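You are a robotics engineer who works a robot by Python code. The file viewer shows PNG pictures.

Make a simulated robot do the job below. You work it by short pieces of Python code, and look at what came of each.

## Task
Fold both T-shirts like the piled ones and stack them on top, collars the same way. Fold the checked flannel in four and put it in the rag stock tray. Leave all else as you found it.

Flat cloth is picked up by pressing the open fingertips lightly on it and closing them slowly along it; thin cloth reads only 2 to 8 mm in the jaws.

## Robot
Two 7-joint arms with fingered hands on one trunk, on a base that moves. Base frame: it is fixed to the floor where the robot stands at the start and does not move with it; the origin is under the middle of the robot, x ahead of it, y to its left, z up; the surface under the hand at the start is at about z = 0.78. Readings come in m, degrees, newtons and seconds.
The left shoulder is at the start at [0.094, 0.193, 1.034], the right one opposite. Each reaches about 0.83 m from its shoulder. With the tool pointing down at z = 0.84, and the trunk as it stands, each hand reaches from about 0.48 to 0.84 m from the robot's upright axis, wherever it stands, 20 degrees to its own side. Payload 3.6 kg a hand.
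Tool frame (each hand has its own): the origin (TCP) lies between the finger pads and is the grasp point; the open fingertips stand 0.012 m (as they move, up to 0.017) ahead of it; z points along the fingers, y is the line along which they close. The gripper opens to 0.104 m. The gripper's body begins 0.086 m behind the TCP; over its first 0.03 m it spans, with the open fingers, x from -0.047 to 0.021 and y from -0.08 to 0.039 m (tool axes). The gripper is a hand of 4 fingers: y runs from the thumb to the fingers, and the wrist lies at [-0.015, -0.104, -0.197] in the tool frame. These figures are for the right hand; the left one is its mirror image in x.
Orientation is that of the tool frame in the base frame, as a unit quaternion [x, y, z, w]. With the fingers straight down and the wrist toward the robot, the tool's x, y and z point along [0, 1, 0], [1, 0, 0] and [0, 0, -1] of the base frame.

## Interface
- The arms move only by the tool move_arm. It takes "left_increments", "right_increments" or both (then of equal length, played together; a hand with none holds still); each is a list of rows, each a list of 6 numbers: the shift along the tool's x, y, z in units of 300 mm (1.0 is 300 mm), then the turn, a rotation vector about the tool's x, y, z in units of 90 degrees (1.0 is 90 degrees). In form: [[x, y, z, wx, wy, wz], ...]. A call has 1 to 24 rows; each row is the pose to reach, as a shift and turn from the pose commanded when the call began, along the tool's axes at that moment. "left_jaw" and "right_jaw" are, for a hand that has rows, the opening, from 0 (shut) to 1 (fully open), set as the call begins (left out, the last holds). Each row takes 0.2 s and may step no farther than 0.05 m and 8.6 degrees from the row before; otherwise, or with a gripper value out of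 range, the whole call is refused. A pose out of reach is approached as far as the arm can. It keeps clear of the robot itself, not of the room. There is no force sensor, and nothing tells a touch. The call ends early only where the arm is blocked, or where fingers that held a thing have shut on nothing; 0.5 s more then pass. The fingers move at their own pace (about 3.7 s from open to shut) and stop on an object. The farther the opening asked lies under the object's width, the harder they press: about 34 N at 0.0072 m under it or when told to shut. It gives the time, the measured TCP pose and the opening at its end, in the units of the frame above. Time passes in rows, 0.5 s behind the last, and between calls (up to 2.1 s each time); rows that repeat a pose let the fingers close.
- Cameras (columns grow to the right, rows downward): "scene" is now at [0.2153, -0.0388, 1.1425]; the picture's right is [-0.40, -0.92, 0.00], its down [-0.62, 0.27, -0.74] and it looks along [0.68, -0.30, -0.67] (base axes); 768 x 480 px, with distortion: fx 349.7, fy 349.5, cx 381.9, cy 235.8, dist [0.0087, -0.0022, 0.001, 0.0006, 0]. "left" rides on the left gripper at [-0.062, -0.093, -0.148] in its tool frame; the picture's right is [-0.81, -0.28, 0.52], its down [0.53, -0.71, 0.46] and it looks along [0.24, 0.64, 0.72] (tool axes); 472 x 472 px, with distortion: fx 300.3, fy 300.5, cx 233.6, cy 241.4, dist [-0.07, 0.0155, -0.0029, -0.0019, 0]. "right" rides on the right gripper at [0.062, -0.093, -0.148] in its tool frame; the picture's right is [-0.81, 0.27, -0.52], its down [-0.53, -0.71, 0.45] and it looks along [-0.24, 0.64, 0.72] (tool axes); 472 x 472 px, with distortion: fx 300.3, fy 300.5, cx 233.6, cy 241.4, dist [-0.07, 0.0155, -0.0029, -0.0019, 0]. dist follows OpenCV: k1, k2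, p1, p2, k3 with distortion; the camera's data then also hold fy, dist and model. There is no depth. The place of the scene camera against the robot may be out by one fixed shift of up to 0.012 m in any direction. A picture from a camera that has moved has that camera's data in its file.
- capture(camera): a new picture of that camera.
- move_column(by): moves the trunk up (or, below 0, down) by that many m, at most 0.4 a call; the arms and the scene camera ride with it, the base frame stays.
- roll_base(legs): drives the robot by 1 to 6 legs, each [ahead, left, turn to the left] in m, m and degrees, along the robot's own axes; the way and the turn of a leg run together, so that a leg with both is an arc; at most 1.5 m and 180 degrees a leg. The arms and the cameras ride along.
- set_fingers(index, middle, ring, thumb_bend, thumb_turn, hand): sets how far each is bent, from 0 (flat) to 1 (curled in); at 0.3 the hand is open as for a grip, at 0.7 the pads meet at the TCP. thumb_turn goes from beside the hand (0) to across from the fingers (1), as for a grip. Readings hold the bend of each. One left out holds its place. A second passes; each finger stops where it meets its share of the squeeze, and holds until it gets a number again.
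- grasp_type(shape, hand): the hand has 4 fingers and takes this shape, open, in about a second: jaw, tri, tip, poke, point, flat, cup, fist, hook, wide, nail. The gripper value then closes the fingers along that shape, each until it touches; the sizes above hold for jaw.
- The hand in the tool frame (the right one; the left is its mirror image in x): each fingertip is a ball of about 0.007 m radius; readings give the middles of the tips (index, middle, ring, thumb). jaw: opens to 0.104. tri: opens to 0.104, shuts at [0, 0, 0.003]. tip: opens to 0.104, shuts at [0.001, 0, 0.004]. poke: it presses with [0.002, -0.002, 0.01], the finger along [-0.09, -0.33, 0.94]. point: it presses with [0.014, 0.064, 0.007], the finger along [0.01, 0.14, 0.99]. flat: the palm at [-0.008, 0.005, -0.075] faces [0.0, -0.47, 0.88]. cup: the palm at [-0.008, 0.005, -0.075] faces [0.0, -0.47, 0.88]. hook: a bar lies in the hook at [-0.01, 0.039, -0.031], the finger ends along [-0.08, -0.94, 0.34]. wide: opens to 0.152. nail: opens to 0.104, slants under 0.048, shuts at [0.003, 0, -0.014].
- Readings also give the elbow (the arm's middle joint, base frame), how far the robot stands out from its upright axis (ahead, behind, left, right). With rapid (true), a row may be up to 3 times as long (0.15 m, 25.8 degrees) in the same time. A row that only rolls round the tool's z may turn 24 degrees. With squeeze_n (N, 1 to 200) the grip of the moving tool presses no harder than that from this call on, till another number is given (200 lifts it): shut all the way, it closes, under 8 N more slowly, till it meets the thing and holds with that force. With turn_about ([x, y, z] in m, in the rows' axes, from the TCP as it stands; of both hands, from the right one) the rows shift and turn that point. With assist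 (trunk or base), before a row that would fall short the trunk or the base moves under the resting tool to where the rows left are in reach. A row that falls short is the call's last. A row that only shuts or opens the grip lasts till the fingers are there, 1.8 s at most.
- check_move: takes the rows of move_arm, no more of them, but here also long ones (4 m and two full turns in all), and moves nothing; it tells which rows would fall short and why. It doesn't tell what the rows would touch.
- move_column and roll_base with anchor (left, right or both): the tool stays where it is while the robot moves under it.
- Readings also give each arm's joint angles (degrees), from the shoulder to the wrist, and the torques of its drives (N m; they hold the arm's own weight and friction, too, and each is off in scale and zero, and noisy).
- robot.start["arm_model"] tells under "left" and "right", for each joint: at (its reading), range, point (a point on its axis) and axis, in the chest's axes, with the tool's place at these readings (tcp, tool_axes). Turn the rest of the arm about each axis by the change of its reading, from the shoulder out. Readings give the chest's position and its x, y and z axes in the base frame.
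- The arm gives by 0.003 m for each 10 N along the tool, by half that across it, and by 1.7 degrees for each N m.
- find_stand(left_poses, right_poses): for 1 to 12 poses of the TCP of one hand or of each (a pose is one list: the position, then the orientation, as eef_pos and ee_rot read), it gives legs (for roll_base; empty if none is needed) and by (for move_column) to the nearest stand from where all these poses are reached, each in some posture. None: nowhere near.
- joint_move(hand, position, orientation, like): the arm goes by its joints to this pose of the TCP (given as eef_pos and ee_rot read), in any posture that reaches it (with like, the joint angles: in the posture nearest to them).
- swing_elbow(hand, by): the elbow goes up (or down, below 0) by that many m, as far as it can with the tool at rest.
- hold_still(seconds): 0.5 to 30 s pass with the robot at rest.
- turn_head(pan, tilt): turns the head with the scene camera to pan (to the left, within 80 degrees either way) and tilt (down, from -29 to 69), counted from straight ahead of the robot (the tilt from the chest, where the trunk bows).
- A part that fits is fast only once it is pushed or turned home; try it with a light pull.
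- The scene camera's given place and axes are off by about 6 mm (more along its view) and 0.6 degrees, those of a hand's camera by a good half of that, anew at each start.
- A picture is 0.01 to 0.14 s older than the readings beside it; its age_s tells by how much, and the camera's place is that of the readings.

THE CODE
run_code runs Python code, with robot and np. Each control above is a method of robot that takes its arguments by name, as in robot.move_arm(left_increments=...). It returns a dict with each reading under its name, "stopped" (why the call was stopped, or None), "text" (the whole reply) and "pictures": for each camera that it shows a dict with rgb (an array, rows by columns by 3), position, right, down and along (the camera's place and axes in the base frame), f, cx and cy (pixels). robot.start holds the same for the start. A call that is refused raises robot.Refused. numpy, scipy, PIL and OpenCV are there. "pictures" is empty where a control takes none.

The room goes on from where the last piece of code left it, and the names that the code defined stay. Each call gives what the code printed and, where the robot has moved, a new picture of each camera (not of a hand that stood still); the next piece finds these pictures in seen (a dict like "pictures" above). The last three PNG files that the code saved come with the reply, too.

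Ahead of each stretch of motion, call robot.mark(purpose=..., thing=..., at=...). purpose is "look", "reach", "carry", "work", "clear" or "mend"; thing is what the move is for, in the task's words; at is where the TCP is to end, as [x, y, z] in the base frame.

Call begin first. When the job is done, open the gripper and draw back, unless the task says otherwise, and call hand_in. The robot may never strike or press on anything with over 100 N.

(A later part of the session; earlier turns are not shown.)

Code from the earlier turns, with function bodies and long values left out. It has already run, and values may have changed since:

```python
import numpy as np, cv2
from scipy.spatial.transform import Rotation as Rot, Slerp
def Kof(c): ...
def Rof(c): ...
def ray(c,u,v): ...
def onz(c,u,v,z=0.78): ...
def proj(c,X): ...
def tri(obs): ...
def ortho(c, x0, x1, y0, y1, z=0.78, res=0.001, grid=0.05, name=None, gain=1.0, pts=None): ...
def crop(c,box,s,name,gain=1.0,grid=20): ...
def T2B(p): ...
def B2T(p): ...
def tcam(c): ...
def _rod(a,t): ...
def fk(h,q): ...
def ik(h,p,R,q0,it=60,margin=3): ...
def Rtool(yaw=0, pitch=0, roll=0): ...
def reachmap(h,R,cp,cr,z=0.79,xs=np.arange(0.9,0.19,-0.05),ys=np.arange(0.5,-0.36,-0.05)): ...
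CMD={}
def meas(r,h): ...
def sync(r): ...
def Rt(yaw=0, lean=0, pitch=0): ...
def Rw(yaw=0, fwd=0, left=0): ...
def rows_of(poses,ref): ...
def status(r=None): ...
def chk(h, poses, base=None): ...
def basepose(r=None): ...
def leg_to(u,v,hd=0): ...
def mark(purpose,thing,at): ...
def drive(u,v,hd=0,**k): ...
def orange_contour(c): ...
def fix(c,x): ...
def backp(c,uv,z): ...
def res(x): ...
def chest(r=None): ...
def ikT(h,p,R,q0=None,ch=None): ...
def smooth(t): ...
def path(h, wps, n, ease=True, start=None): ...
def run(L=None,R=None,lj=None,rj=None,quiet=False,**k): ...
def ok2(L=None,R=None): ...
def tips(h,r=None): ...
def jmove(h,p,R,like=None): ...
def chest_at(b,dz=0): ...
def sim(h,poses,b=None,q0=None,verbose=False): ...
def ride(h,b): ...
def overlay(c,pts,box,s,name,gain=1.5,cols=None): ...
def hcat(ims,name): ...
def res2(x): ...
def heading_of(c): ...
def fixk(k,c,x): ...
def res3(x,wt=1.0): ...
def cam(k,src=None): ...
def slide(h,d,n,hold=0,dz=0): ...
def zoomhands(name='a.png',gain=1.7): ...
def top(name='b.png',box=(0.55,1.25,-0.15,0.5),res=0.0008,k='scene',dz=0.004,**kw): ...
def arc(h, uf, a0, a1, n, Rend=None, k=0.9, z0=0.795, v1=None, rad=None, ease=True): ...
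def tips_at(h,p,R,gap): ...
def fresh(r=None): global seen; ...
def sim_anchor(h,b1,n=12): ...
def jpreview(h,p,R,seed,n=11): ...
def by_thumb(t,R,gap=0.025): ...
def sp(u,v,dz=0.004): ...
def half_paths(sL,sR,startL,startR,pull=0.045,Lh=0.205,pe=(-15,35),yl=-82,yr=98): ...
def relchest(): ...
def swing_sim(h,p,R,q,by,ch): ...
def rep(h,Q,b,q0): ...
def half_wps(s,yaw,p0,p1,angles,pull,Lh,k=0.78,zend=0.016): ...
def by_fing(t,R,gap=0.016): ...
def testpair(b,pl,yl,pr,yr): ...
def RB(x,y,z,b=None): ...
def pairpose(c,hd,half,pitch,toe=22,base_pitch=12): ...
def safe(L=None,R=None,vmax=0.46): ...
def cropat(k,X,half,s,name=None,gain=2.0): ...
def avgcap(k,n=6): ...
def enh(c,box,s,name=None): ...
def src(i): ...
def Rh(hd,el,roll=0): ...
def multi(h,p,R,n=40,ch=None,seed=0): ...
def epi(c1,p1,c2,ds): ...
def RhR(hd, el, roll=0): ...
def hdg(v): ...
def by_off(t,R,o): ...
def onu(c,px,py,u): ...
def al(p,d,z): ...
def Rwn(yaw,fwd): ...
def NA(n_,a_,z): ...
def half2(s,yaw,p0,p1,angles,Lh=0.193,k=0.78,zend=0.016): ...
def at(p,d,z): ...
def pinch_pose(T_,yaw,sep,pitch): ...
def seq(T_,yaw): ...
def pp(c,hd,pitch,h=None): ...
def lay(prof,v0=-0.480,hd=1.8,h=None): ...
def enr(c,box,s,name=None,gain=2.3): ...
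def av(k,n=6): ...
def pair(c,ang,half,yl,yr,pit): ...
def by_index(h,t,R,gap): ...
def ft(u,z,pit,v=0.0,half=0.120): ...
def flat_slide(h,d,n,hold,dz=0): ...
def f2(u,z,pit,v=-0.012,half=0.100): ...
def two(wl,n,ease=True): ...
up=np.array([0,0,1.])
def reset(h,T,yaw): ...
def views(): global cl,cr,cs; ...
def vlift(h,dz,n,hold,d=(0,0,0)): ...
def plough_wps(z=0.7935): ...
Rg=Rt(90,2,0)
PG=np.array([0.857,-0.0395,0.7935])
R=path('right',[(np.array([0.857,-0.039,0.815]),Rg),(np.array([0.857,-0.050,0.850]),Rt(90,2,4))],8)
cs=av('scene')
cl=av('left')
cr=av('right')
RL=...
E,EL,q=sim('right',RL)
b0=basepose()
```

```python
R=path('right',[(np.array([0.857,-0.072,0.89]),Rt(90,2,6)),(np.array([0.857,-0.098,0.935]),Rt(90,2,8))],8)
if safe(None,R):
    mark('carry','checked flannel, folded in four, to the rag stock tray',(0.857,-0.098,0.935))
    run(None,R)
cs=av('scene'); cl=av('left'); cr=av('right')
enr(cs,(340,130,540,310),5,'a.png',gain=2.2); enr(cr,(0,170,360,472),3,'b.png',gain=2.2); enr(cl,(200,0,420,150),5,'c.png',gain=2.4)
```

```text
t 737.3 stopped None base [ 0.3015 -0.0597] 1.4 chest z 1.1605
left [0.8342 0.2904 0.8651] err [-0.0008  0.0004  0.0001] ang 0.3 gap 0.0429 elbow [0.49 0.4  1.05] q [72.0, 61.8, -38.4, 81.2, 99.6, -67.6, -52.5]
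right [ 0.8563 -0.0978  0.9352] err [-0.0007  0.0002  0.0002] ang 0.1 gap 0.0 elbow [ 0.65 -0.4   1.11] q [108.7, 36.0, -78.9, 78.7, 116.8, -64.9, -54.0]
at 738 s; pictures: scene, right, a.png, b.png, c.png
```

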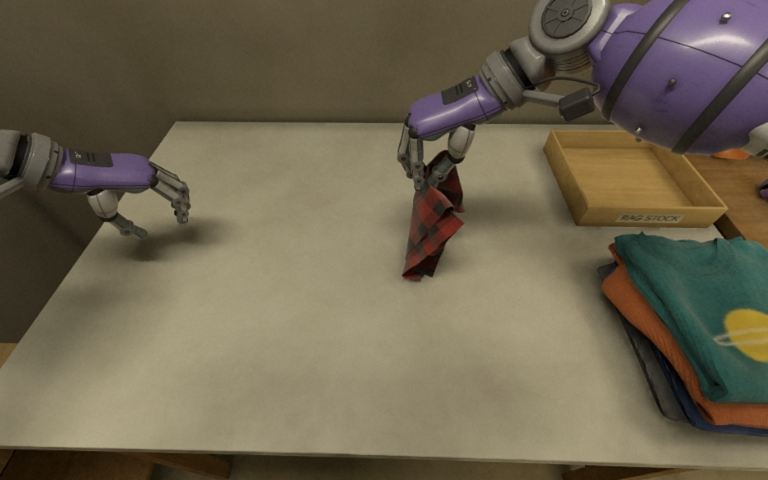

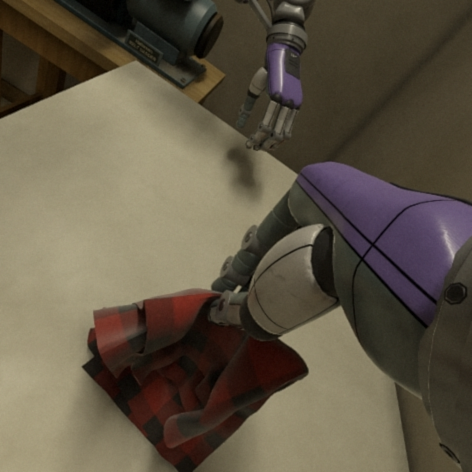

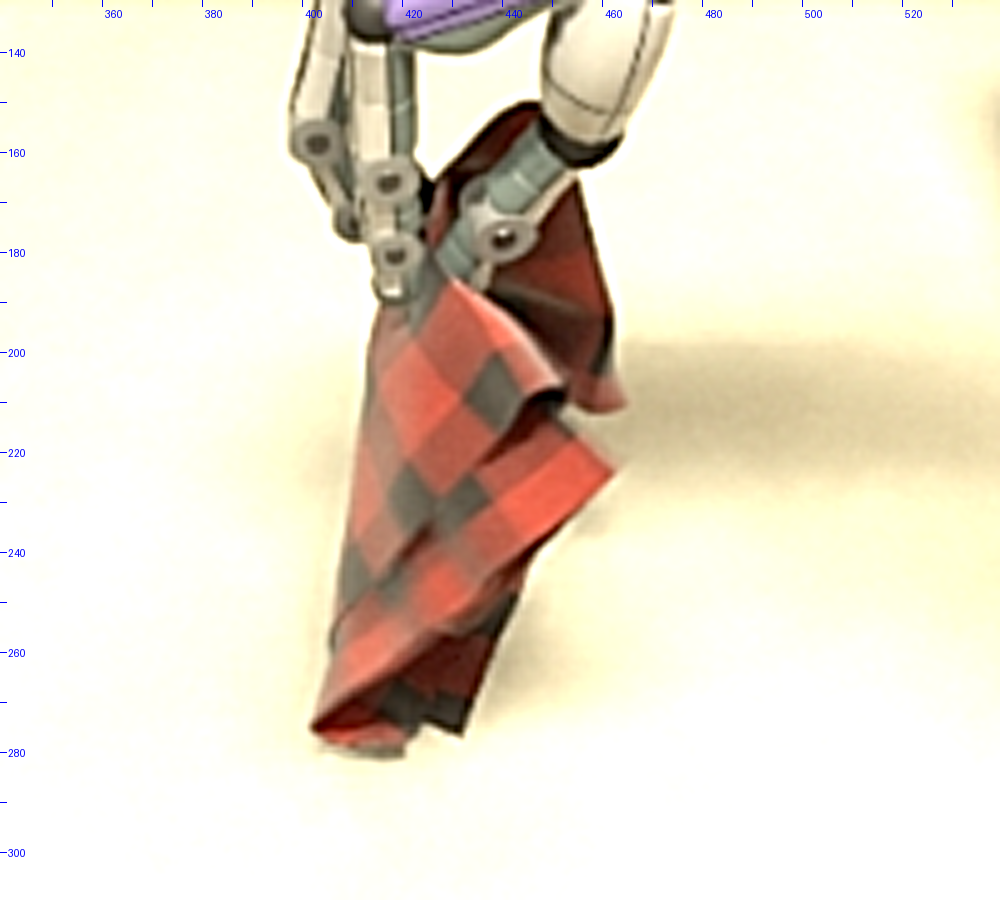

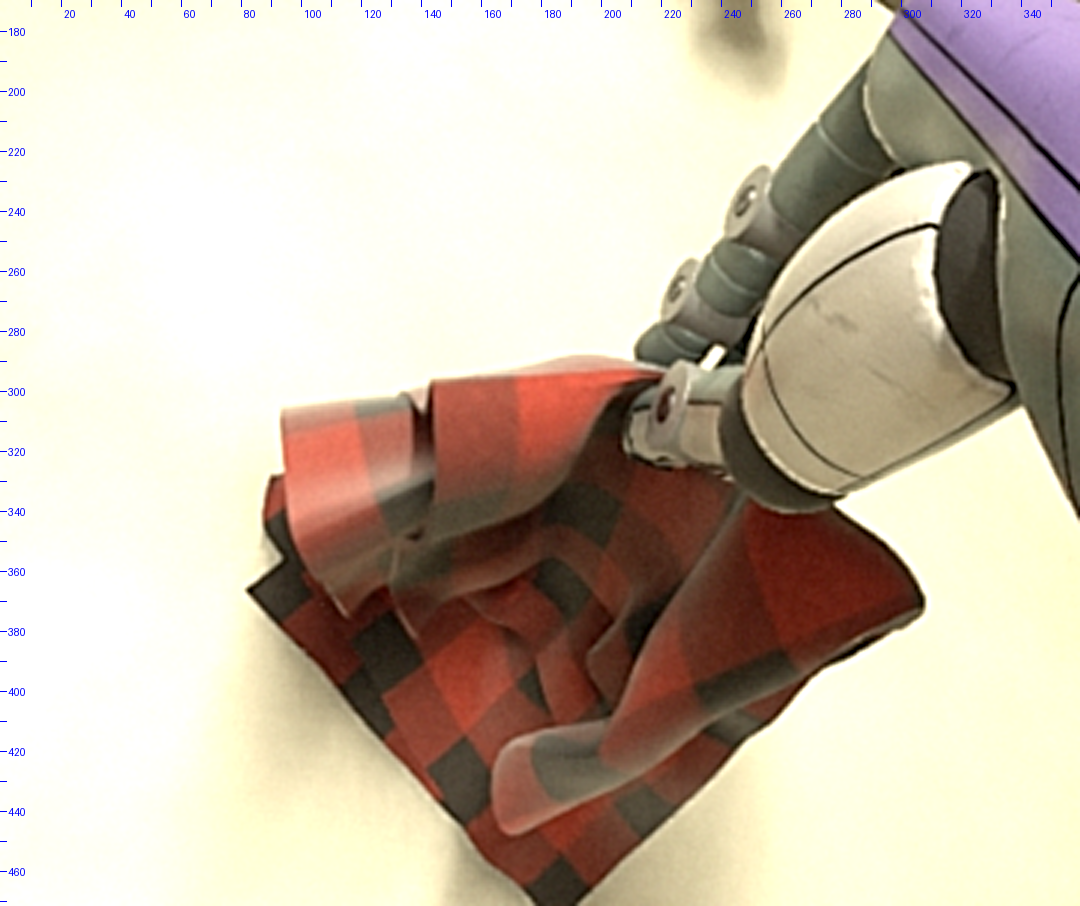

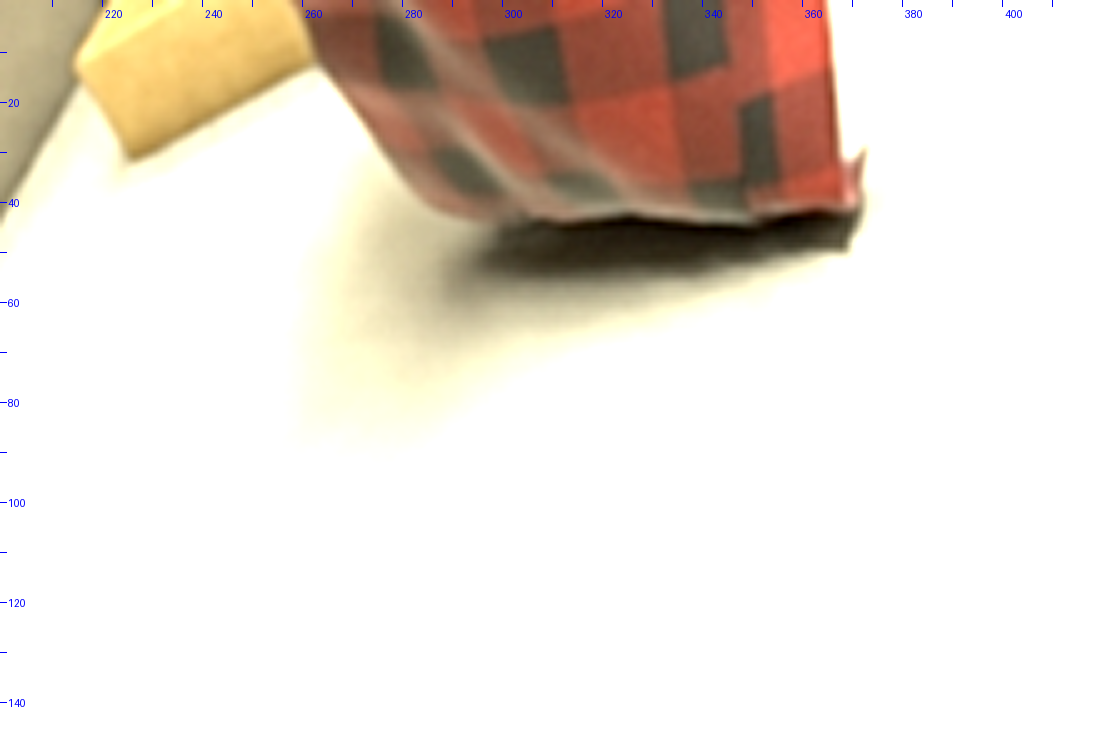

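```python
RL=path('right',[(np.array([0.860,-0.112,0.985]),Rt(84,1,8)),(np.array([0.885,-0.17,1.03]),Rt(30,0,8))],18)
if safe(None,RL):
    mark('carry','checked flannel, folded in four, to the rag stock tray',(0.945,-0.42,1.03))
    r=run(None,RL)
    if not r['stopped']:
        drive(0.36,-0.30,0)
cs=av('scene'); cl=av('left'); cr=av('right')
enr(cs,(340,40,700,340),3,'a.png',gain=1.8); enr(cr,(0,100,400,472),2.5,'b.png',gain=2.0)
```

```text
t 742.9 stopped None base [ 0.3015 -0.0597] 1.4 chest z 1.1644
left [0.8342 0.2904 0.8651] err [-0.0008  0.0004  0.0001] ang 0.3 gap 0.0429 elbow [0.49 0.4  1.05] q [71.5, 61.6, -38.6, 80.7, 99.6, -67.2, -52.9]
right [ 0.8839 -0.1695  1.0302] err [-0.0011  0.0005  0.0002] ang 0.1 gap 0.0 elbow [ 0.6  -0.47  1.18] q [126.8, 51.9, -89.5, 107.2, 73.4, -55.2, 33.2]
t 746.0 stopped None base [ 0.3568 -0.2977] -0.1 chest z 1.1644
left [0.9016 0.0388 0.8652] err [0. 0. 0.] ang 0.0 gap 0.0429 elbow [0.56 0.16 1.05] q [71.5, 61.6, -38.6, 80.7, 99.6, -67.2, -52.9]
right [ 0.9397 -0.4224  1.0303] err [0. 0. 0.] ang 0.0 gap 0.0 elbow [ 0.64 -0.72  1.18] q [126.8, 51.9, -89.5, 107.0, 73.5, -55.1, 33.1]
at 747 s; pictures: scene, right, left, a.png, b.png
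```

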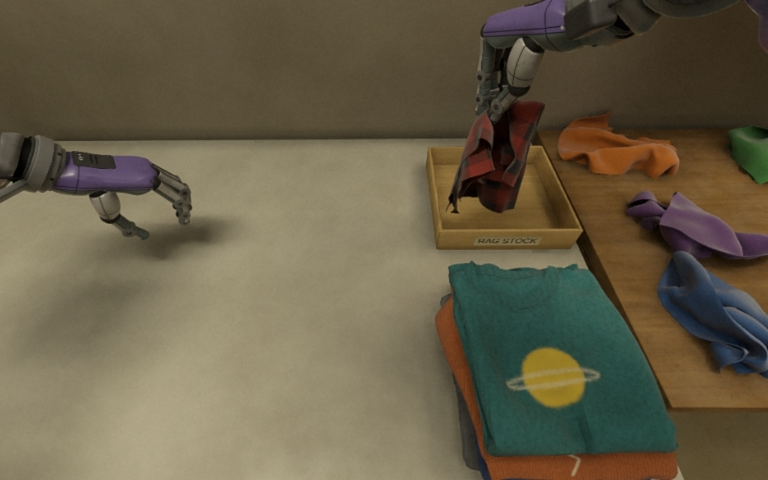

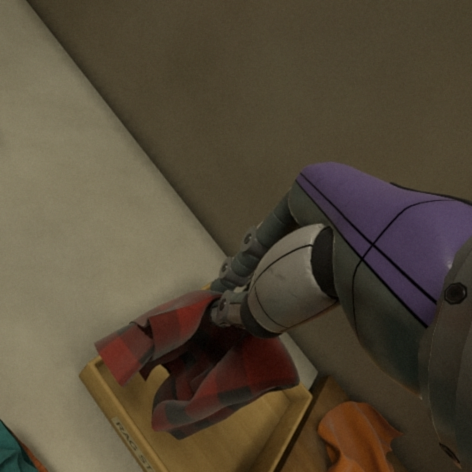

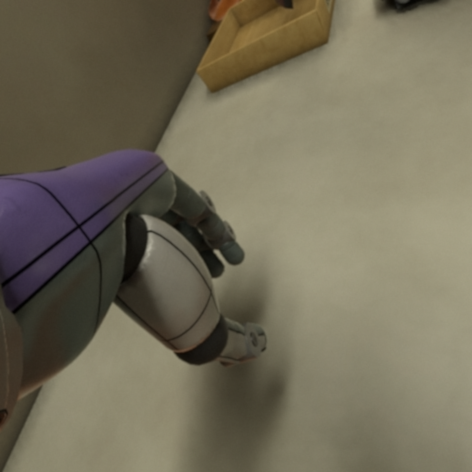

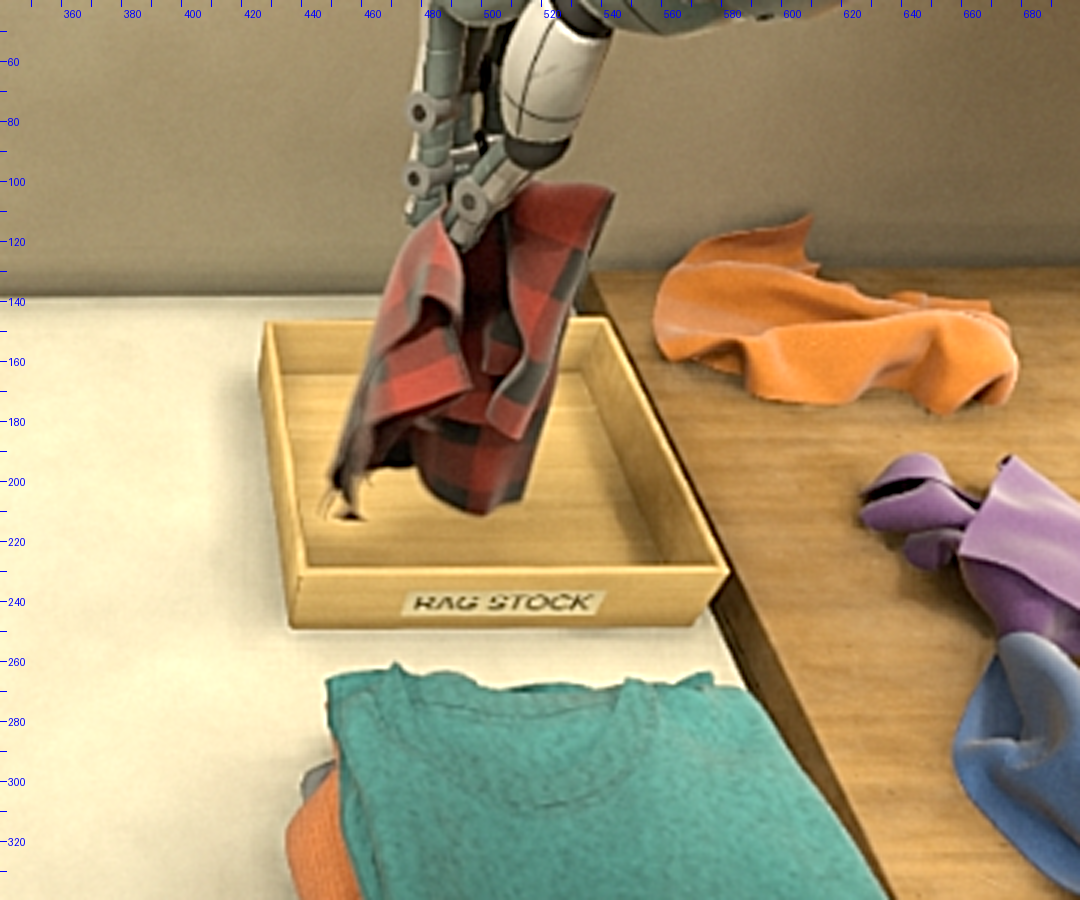

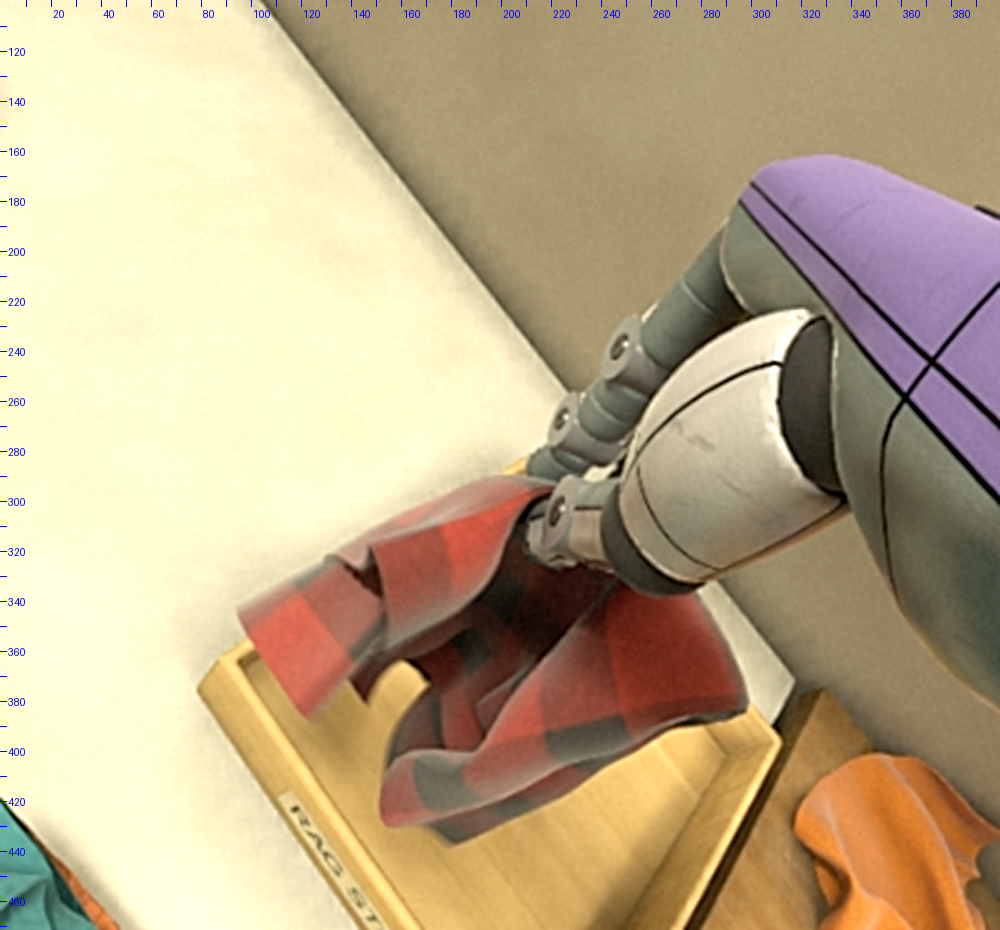

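```python
enr(cs,(410,130,600,260),5.5,'a.png',gain=1.5); enr(cl,(185,0,345,100),6,'b.png',gain=1.6); enr(cr,(70,340,330,472),4,'c.png',gain=1.7)
for n,p,z in [('base NL',(432.5,249),0.78),('base NR',(567,248),0.78)]: print(n,onz(cs,*p,z).round(4))
print('base FL',onz(cl,210,91,0.78).round(4),'base NL',onz(cl,327,42,0.78).round(4))
```

```text
base NL [ 0.9178 -0.3789  0.78  ]
base NR [ 0.9182 -0.6092  0.78  ]
base FL [ 1.1486 -0.3996  0.78  ] base NL [ 0.9171 -0.3896  0.78  ]
at 747 s; pictures: a.png, b.png, c.png
```

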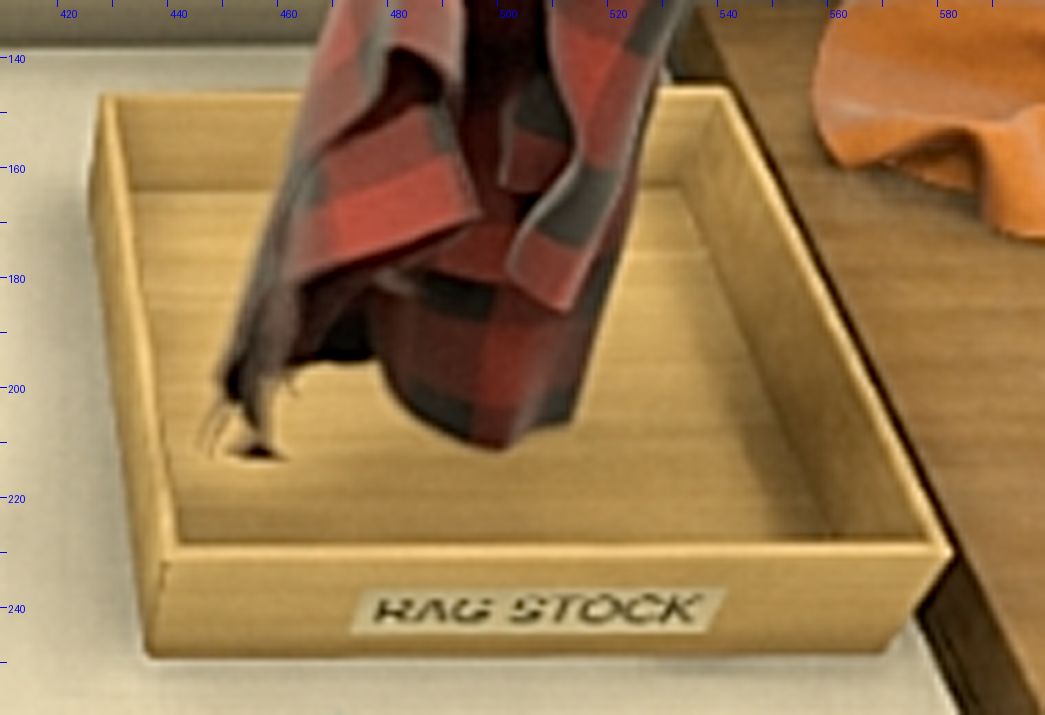

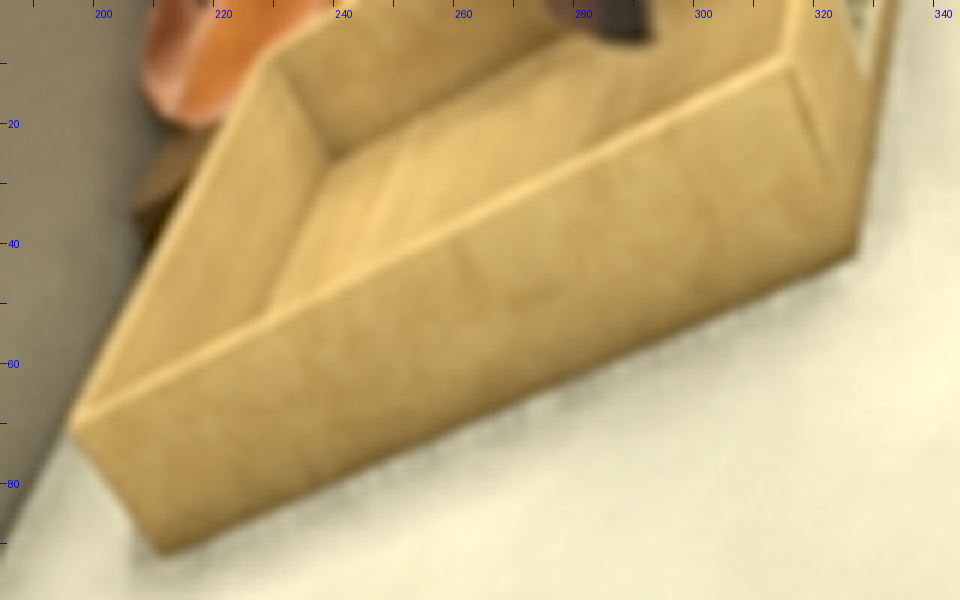

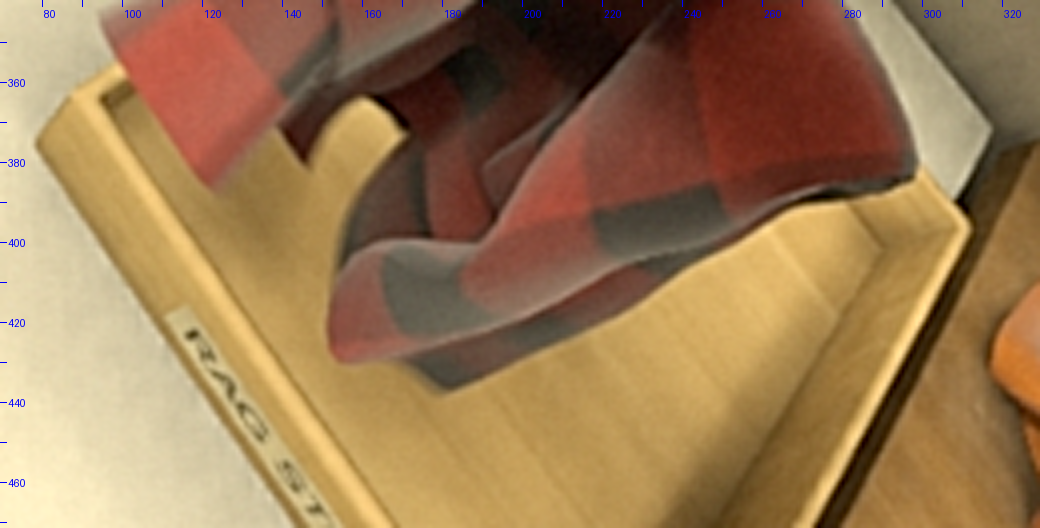

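```python
print('rim NL outer',tri([(cs,438.5,230),(cl,315,10),(cr,89,362)]))
print('rim FL outer',tri([(cs,428,146.5),(cl,196,70)]))
print('rim FR outer',tri([(cs,541,145),(cl,228,9),(cr,312,395)]))
print('floor FR',tri([(cs,533,163),(cl,239.5,26),(cr,291,401)]))
print('base NL',tri([(cs,436,249),(cl,327,42),(cr,78,376)]))
print('rim NR',onz(cs,582.5,230,0.835).round(4),'base NR',onz(cs,570.5,248,0.78).round(4))
print('cloth R corner',tri([(cs,513,206),(cr,180,437)]),tri([(cs,501,211),(cr,180,437)]),tri([(cs,501,211),(cl,293,7)]))
print('cloth L',tri([(cs,461,213),(cr,146,381)]),'short L',tri([(cs,497,169),(cr,123,387)]),'short R',tri([(cs,512,186),(cr,155,429)]))
print('teal far edge',onz(cs,468,262,0.865).round(3),onz(cs,570,264,0.865).round(3))
```

```text
rim NL outer (array([ 0.9174, -0.3843,  0.8301]), [0.0012, 0.0008, 0.001])
rim FL outer (array([ 1.137 , -0.3855,  0.8313]), [0.0001, 0.0001])
rim FR outer (array([ 1.1394, -0.6126,  0.8304]), [0.0005, 0.0007, 0.0004])
floor FR (array([ 1.133, -0.608,  0.791]), [0.0007, 0.0008, 0.0011])
base NL (array([ 0.916 , -0.3855,  0.7818]), [0.001, 0.0002, 0.0011])
rim NR [ 0.9119 -0.6095  0.835 ] base NR [ 0.9181 -0.6152  0.78  ]
cloth R corner (array([ 0.9319, -0.495 ,  0.8699]), [0.0, 0.0]) (array([ 0.9467, -0.495 ,  0.8407]), [0.0076, 0.0076]) (array([ 0.979 , -0.5027,  0.808 ]), [0.0007, 0.0007])
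cloth L (array([ 0.9613, -0.4326,  0.82  ]), [0.0055, 0.0055]) short L (array([ 0.8701, -0.425 ,  0.9958]), [0.0011, 0.0011]) short R (array([ 0.8874, -0.4592,  0.9527]), [0.0004, 0.0004])
teal far edge [ 0.83  -0.41   0.865] [ 0.826 -0.548  0.865]
at 747 s; pictures: none, as the robot has not moved
```

```python
R=path('right',[(np.array([0.912,-0.485,1.028]),Rt(8,0,8)),(np.array([0.900,-0.502,1.005]),Rt(0,0,8)),(np.array([0.902,-0.502,0.975]),Rt(0,0,8))],14)
L=path('left',[(np.array([0.83,-0.02,0.915]),Rt(-50,0,22))],14)
if safe(L,R):
    mark('carry','checked flannel, folded in four, to the rag stock tray',(0.902,-0.502,0.975))
    run(L,R)
def views2():
    global cs,cl,cr
    cs=av('scene'); cl=av('left'); cr=av('right')
    enr(cs,(420,100,640,290),5,'a.png',gain=1.9); enr(cr,(0,170,380,472),2.7,'b.png',gain=2.2); enr(cl,(170,0,400,190),4.5,'c.png',gain=2.0)
views2()
```

```text
t 751.1 stopped None base [ 0.3569 -0.2979] -0.1 chest z 1.1637
left [ 0.8297 -0.0196  0.915 ] err [-0.0003  0.0004  0.    ] ang 0.4 gap 0.0429 elbow [0.47 0.21 1.13] q [38.9, 87.1, -25.3, 111.8, 130.2, -29.8, -58.8]
right [ 0.9016 -0.5017  0.9752] err [-0.0004  0.0003  0.0002] ang 0.2 gap 0.0 elbow [ 0.6  -0.75  1.16] q [122.4, 62.3, -93.4, 122.5, 49.7, -68.1, 68.7]
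at 752 s; pictures: scene, right, left, a.png, b.png, c.png
```

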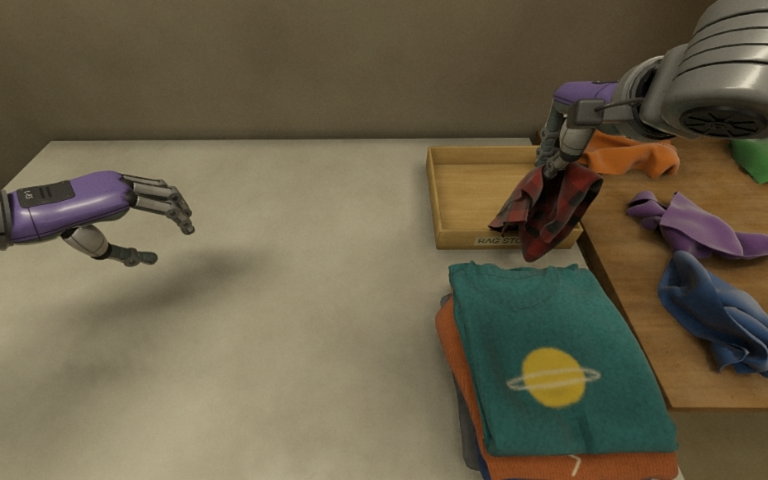

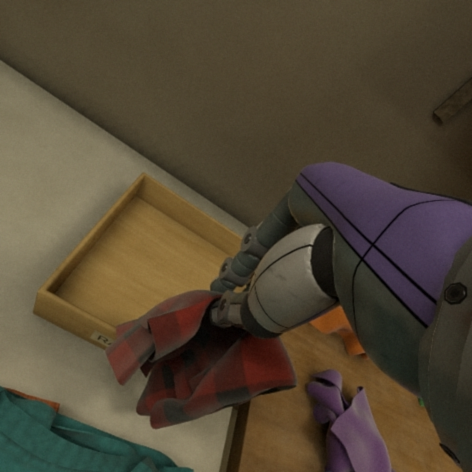

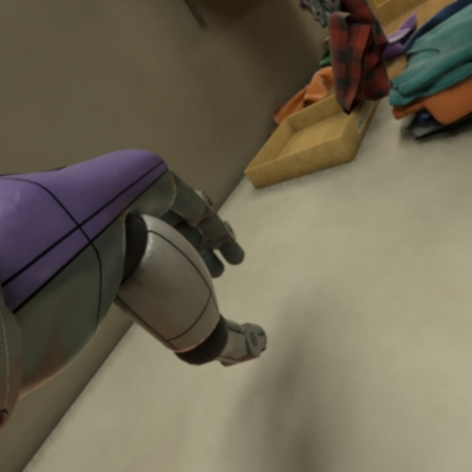

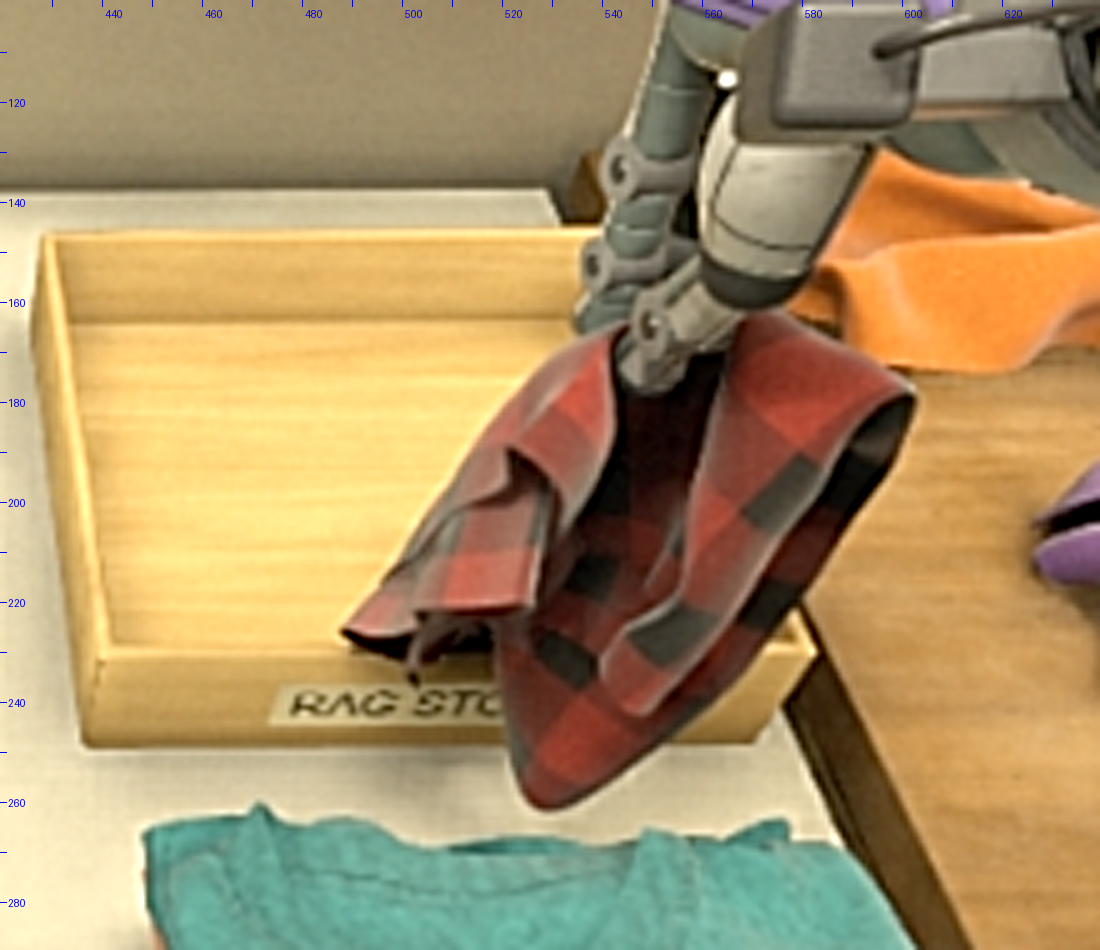

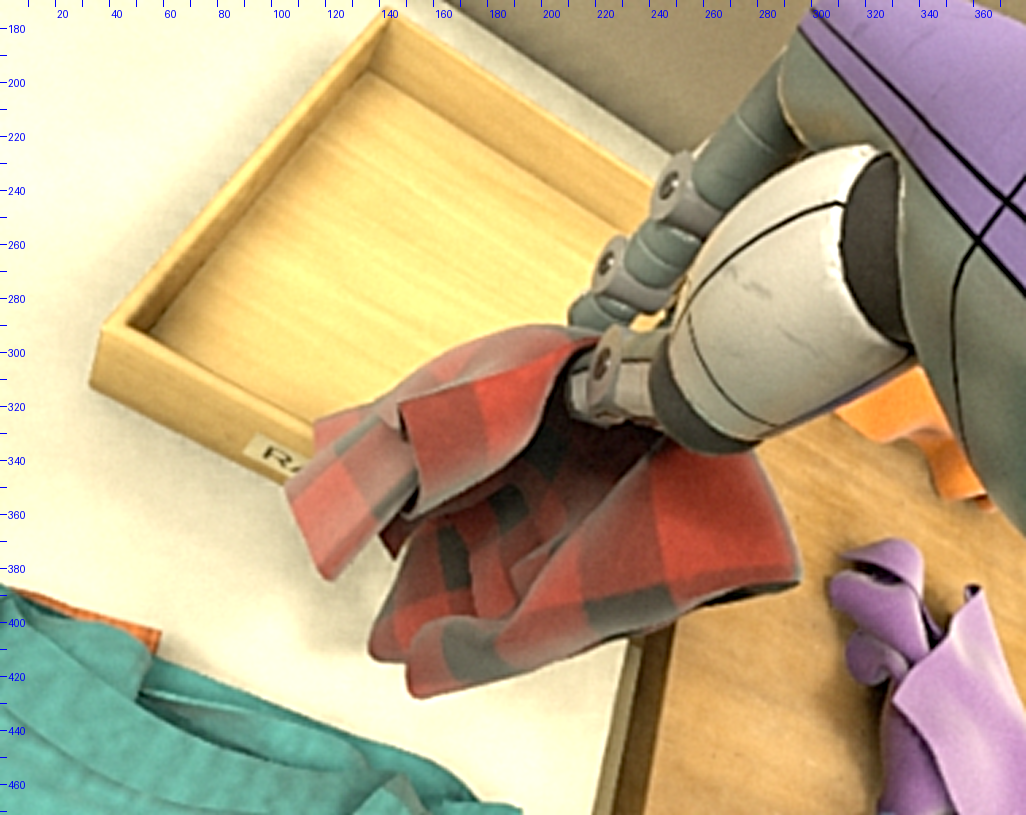

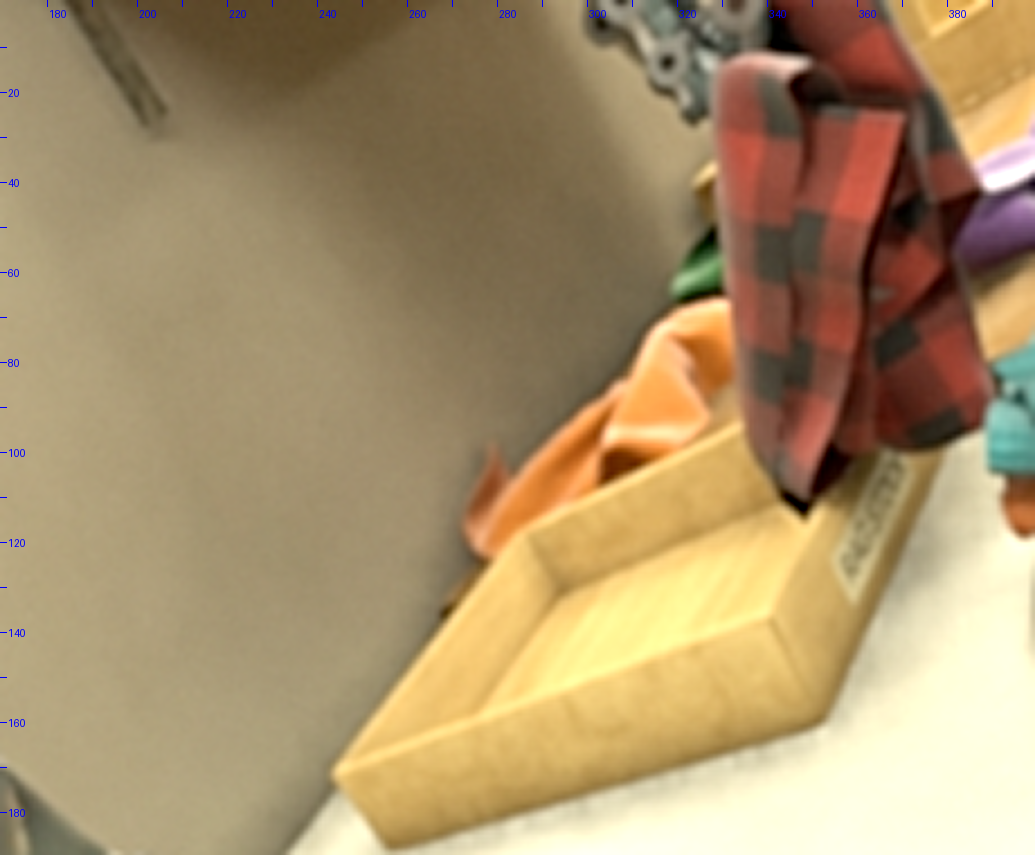

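```python
R=path('right',[(np.array([0.935,-0.502,0.957]),Rt(0,0,6)),(np.array([0.975,-0.502,0.925]),Rt(0,0,3)),(np.array([1.005,-0.502,0.897]),Rt(0,0,0))],12)
if safe(None,R):
    mark('carry','checked flannel, folded in four, into the rag stock tray',(1.005,-0.502,0.897))
    run(None,R)
views2()
```

```text
t 754.2 stopped None base [ 0.3569 -0.2979] -0.1 chest z 1.1634
left [ 0.8297 -0.0195  0.9148] err [-0.0003  0.0005 -0.0002] ang 0.4 gap 0.0429 elbow [0.47 0.21 1.13] q [38.9, 87.1, -25.3, 111.8, 130.2, -29.9, -58.8]
right [ 1.0047 -0.502   0.8969] err [-0.0003 -0.     -0.0001] ang 0.1 gap 0.0 elbow [ 0.67 -0.69  1.14] q [115.7, 45.0, -95.5, 87.8, 58.4, -56.5, 53.8]
at 754 s; pictures: scene, right, a.png, b.png, c.png
```

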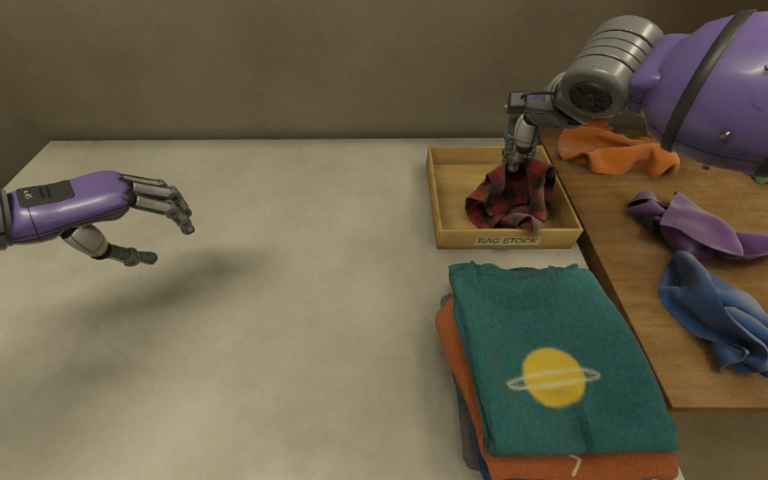

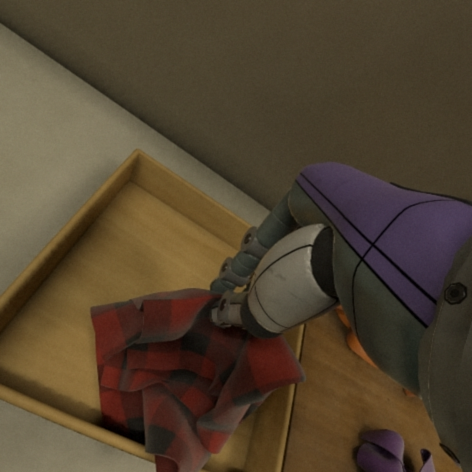

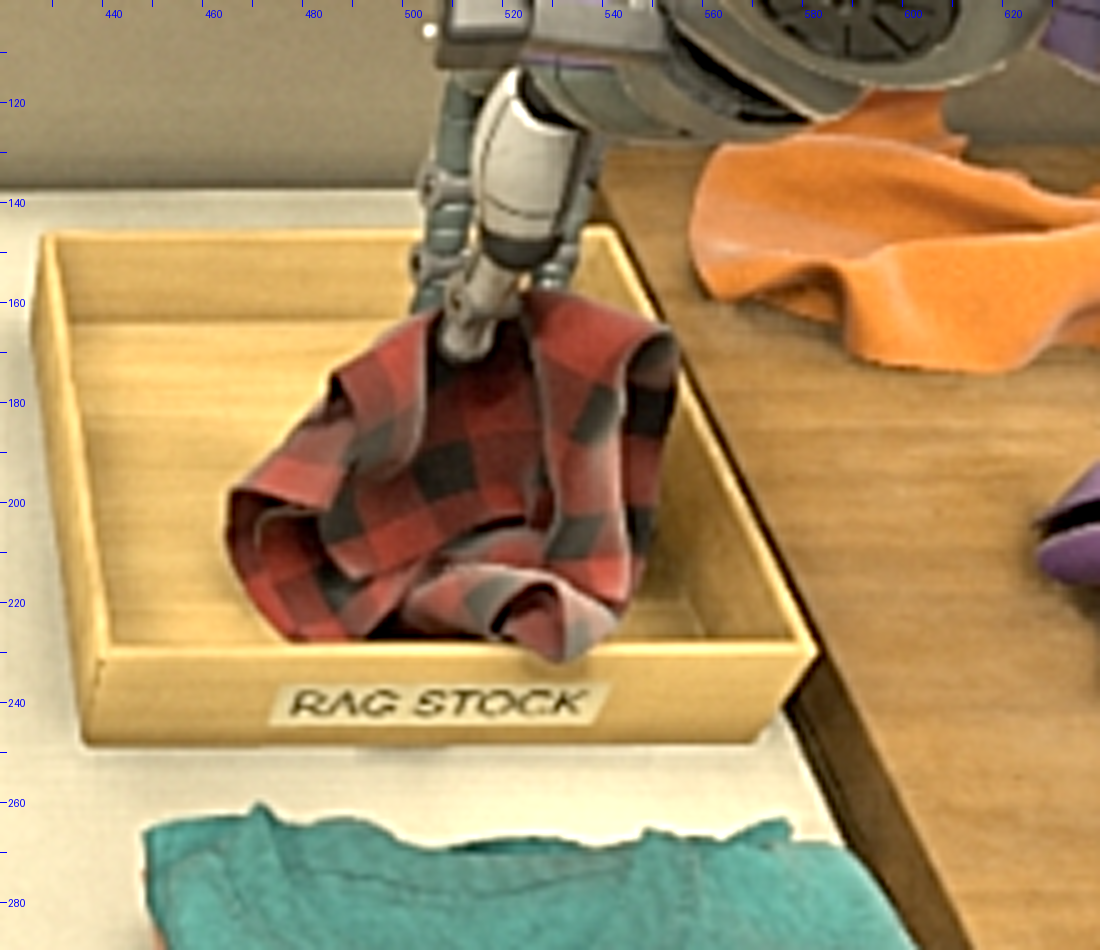

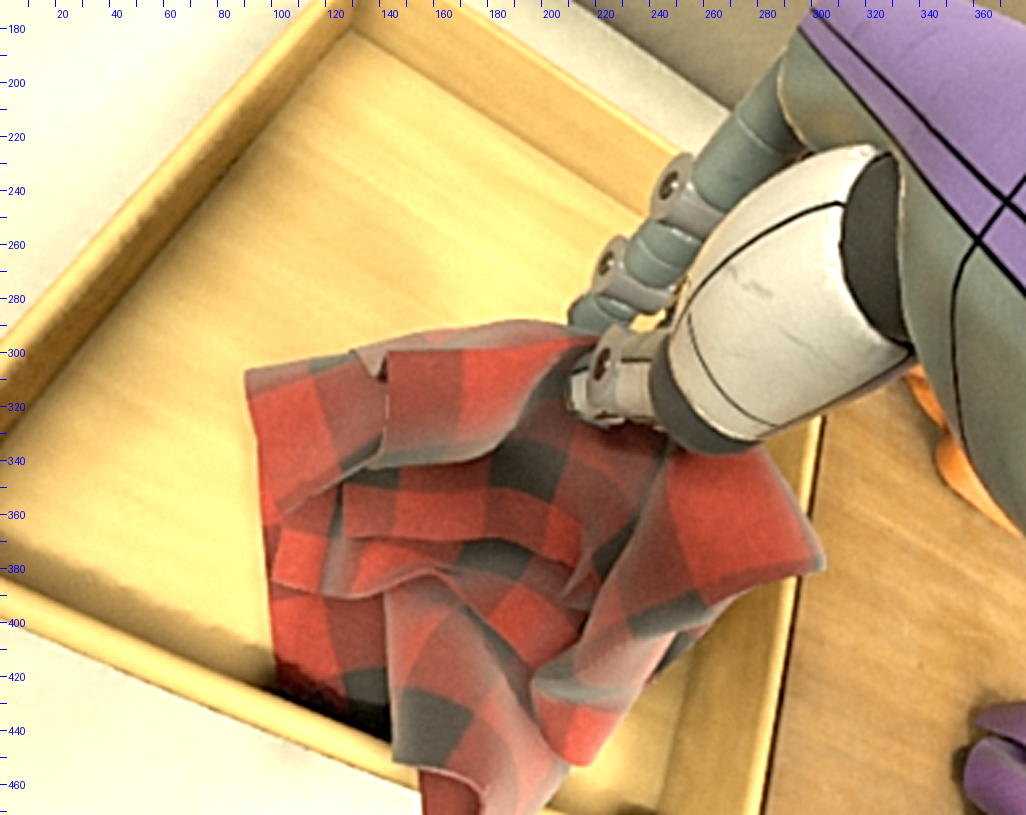

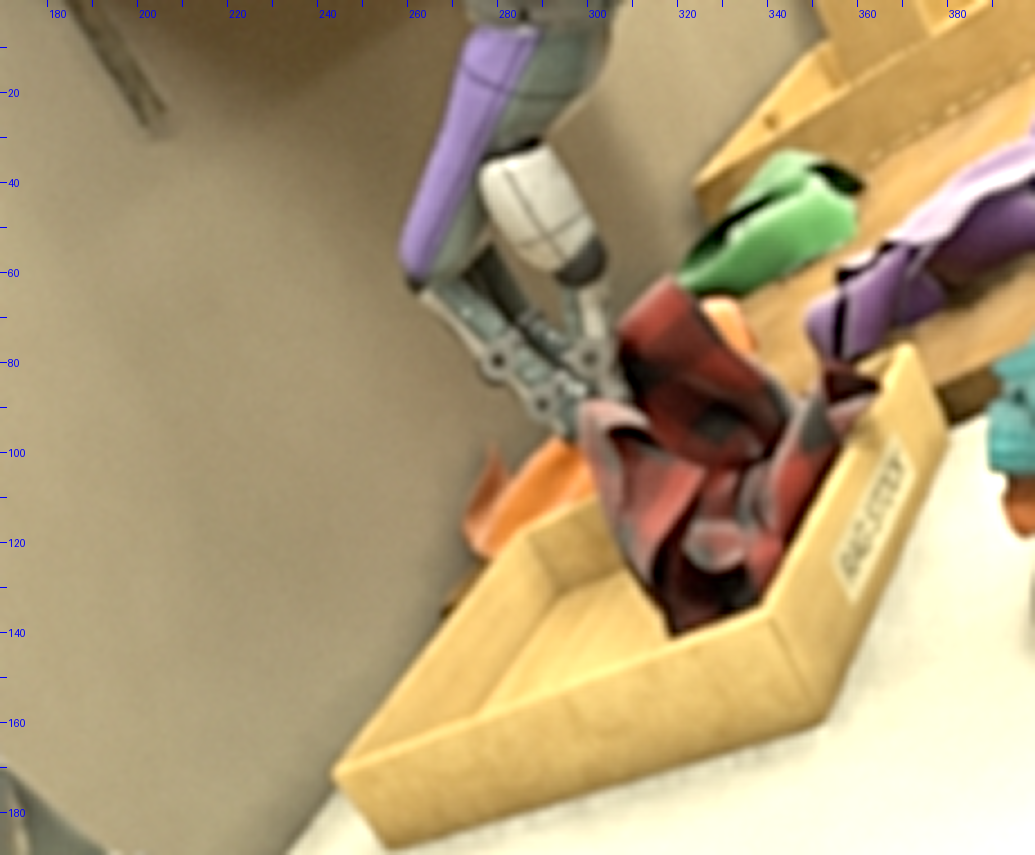

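```python
R=path('right',[(np.array([1.035,-0.497,0.885]),Rt(0,0,0)),(np.array([1.066,-0.495,0.875]),Rt(0,0,0))],9)
if safe(None,R):
    mark('carry','checked flannel, folded in four, into the rag stock tray',(1.066,-0.495,0.875))
    run(None,R)
views2()
```

```text
t 756.5 stopped None base [ 0.3569 -0.2979] -0.1 chest z 1.1648
left [ 0.8296 -0.0196  0.9149] err [-0.0004  0.0004 -0.0001] ang 0.4 gap 0.0429 elbow [0.47 0.21 1.13] q [38.9, 86.9, -25.4, 111.7, 129.9, -29.9, -58.8]
right [ 1.0663 -0.4944  0.8751] err [0.0003 0.0006 0.0001] ang 0.3 gap 0.0 elbow [ 0.71 -0.64  1.12] q [112.7, 33.2, -94.8, 65.2, 64.0, -50.1, 43.0]
at 757 s; pictures: scene, right, a.png, b.png, c.png
```

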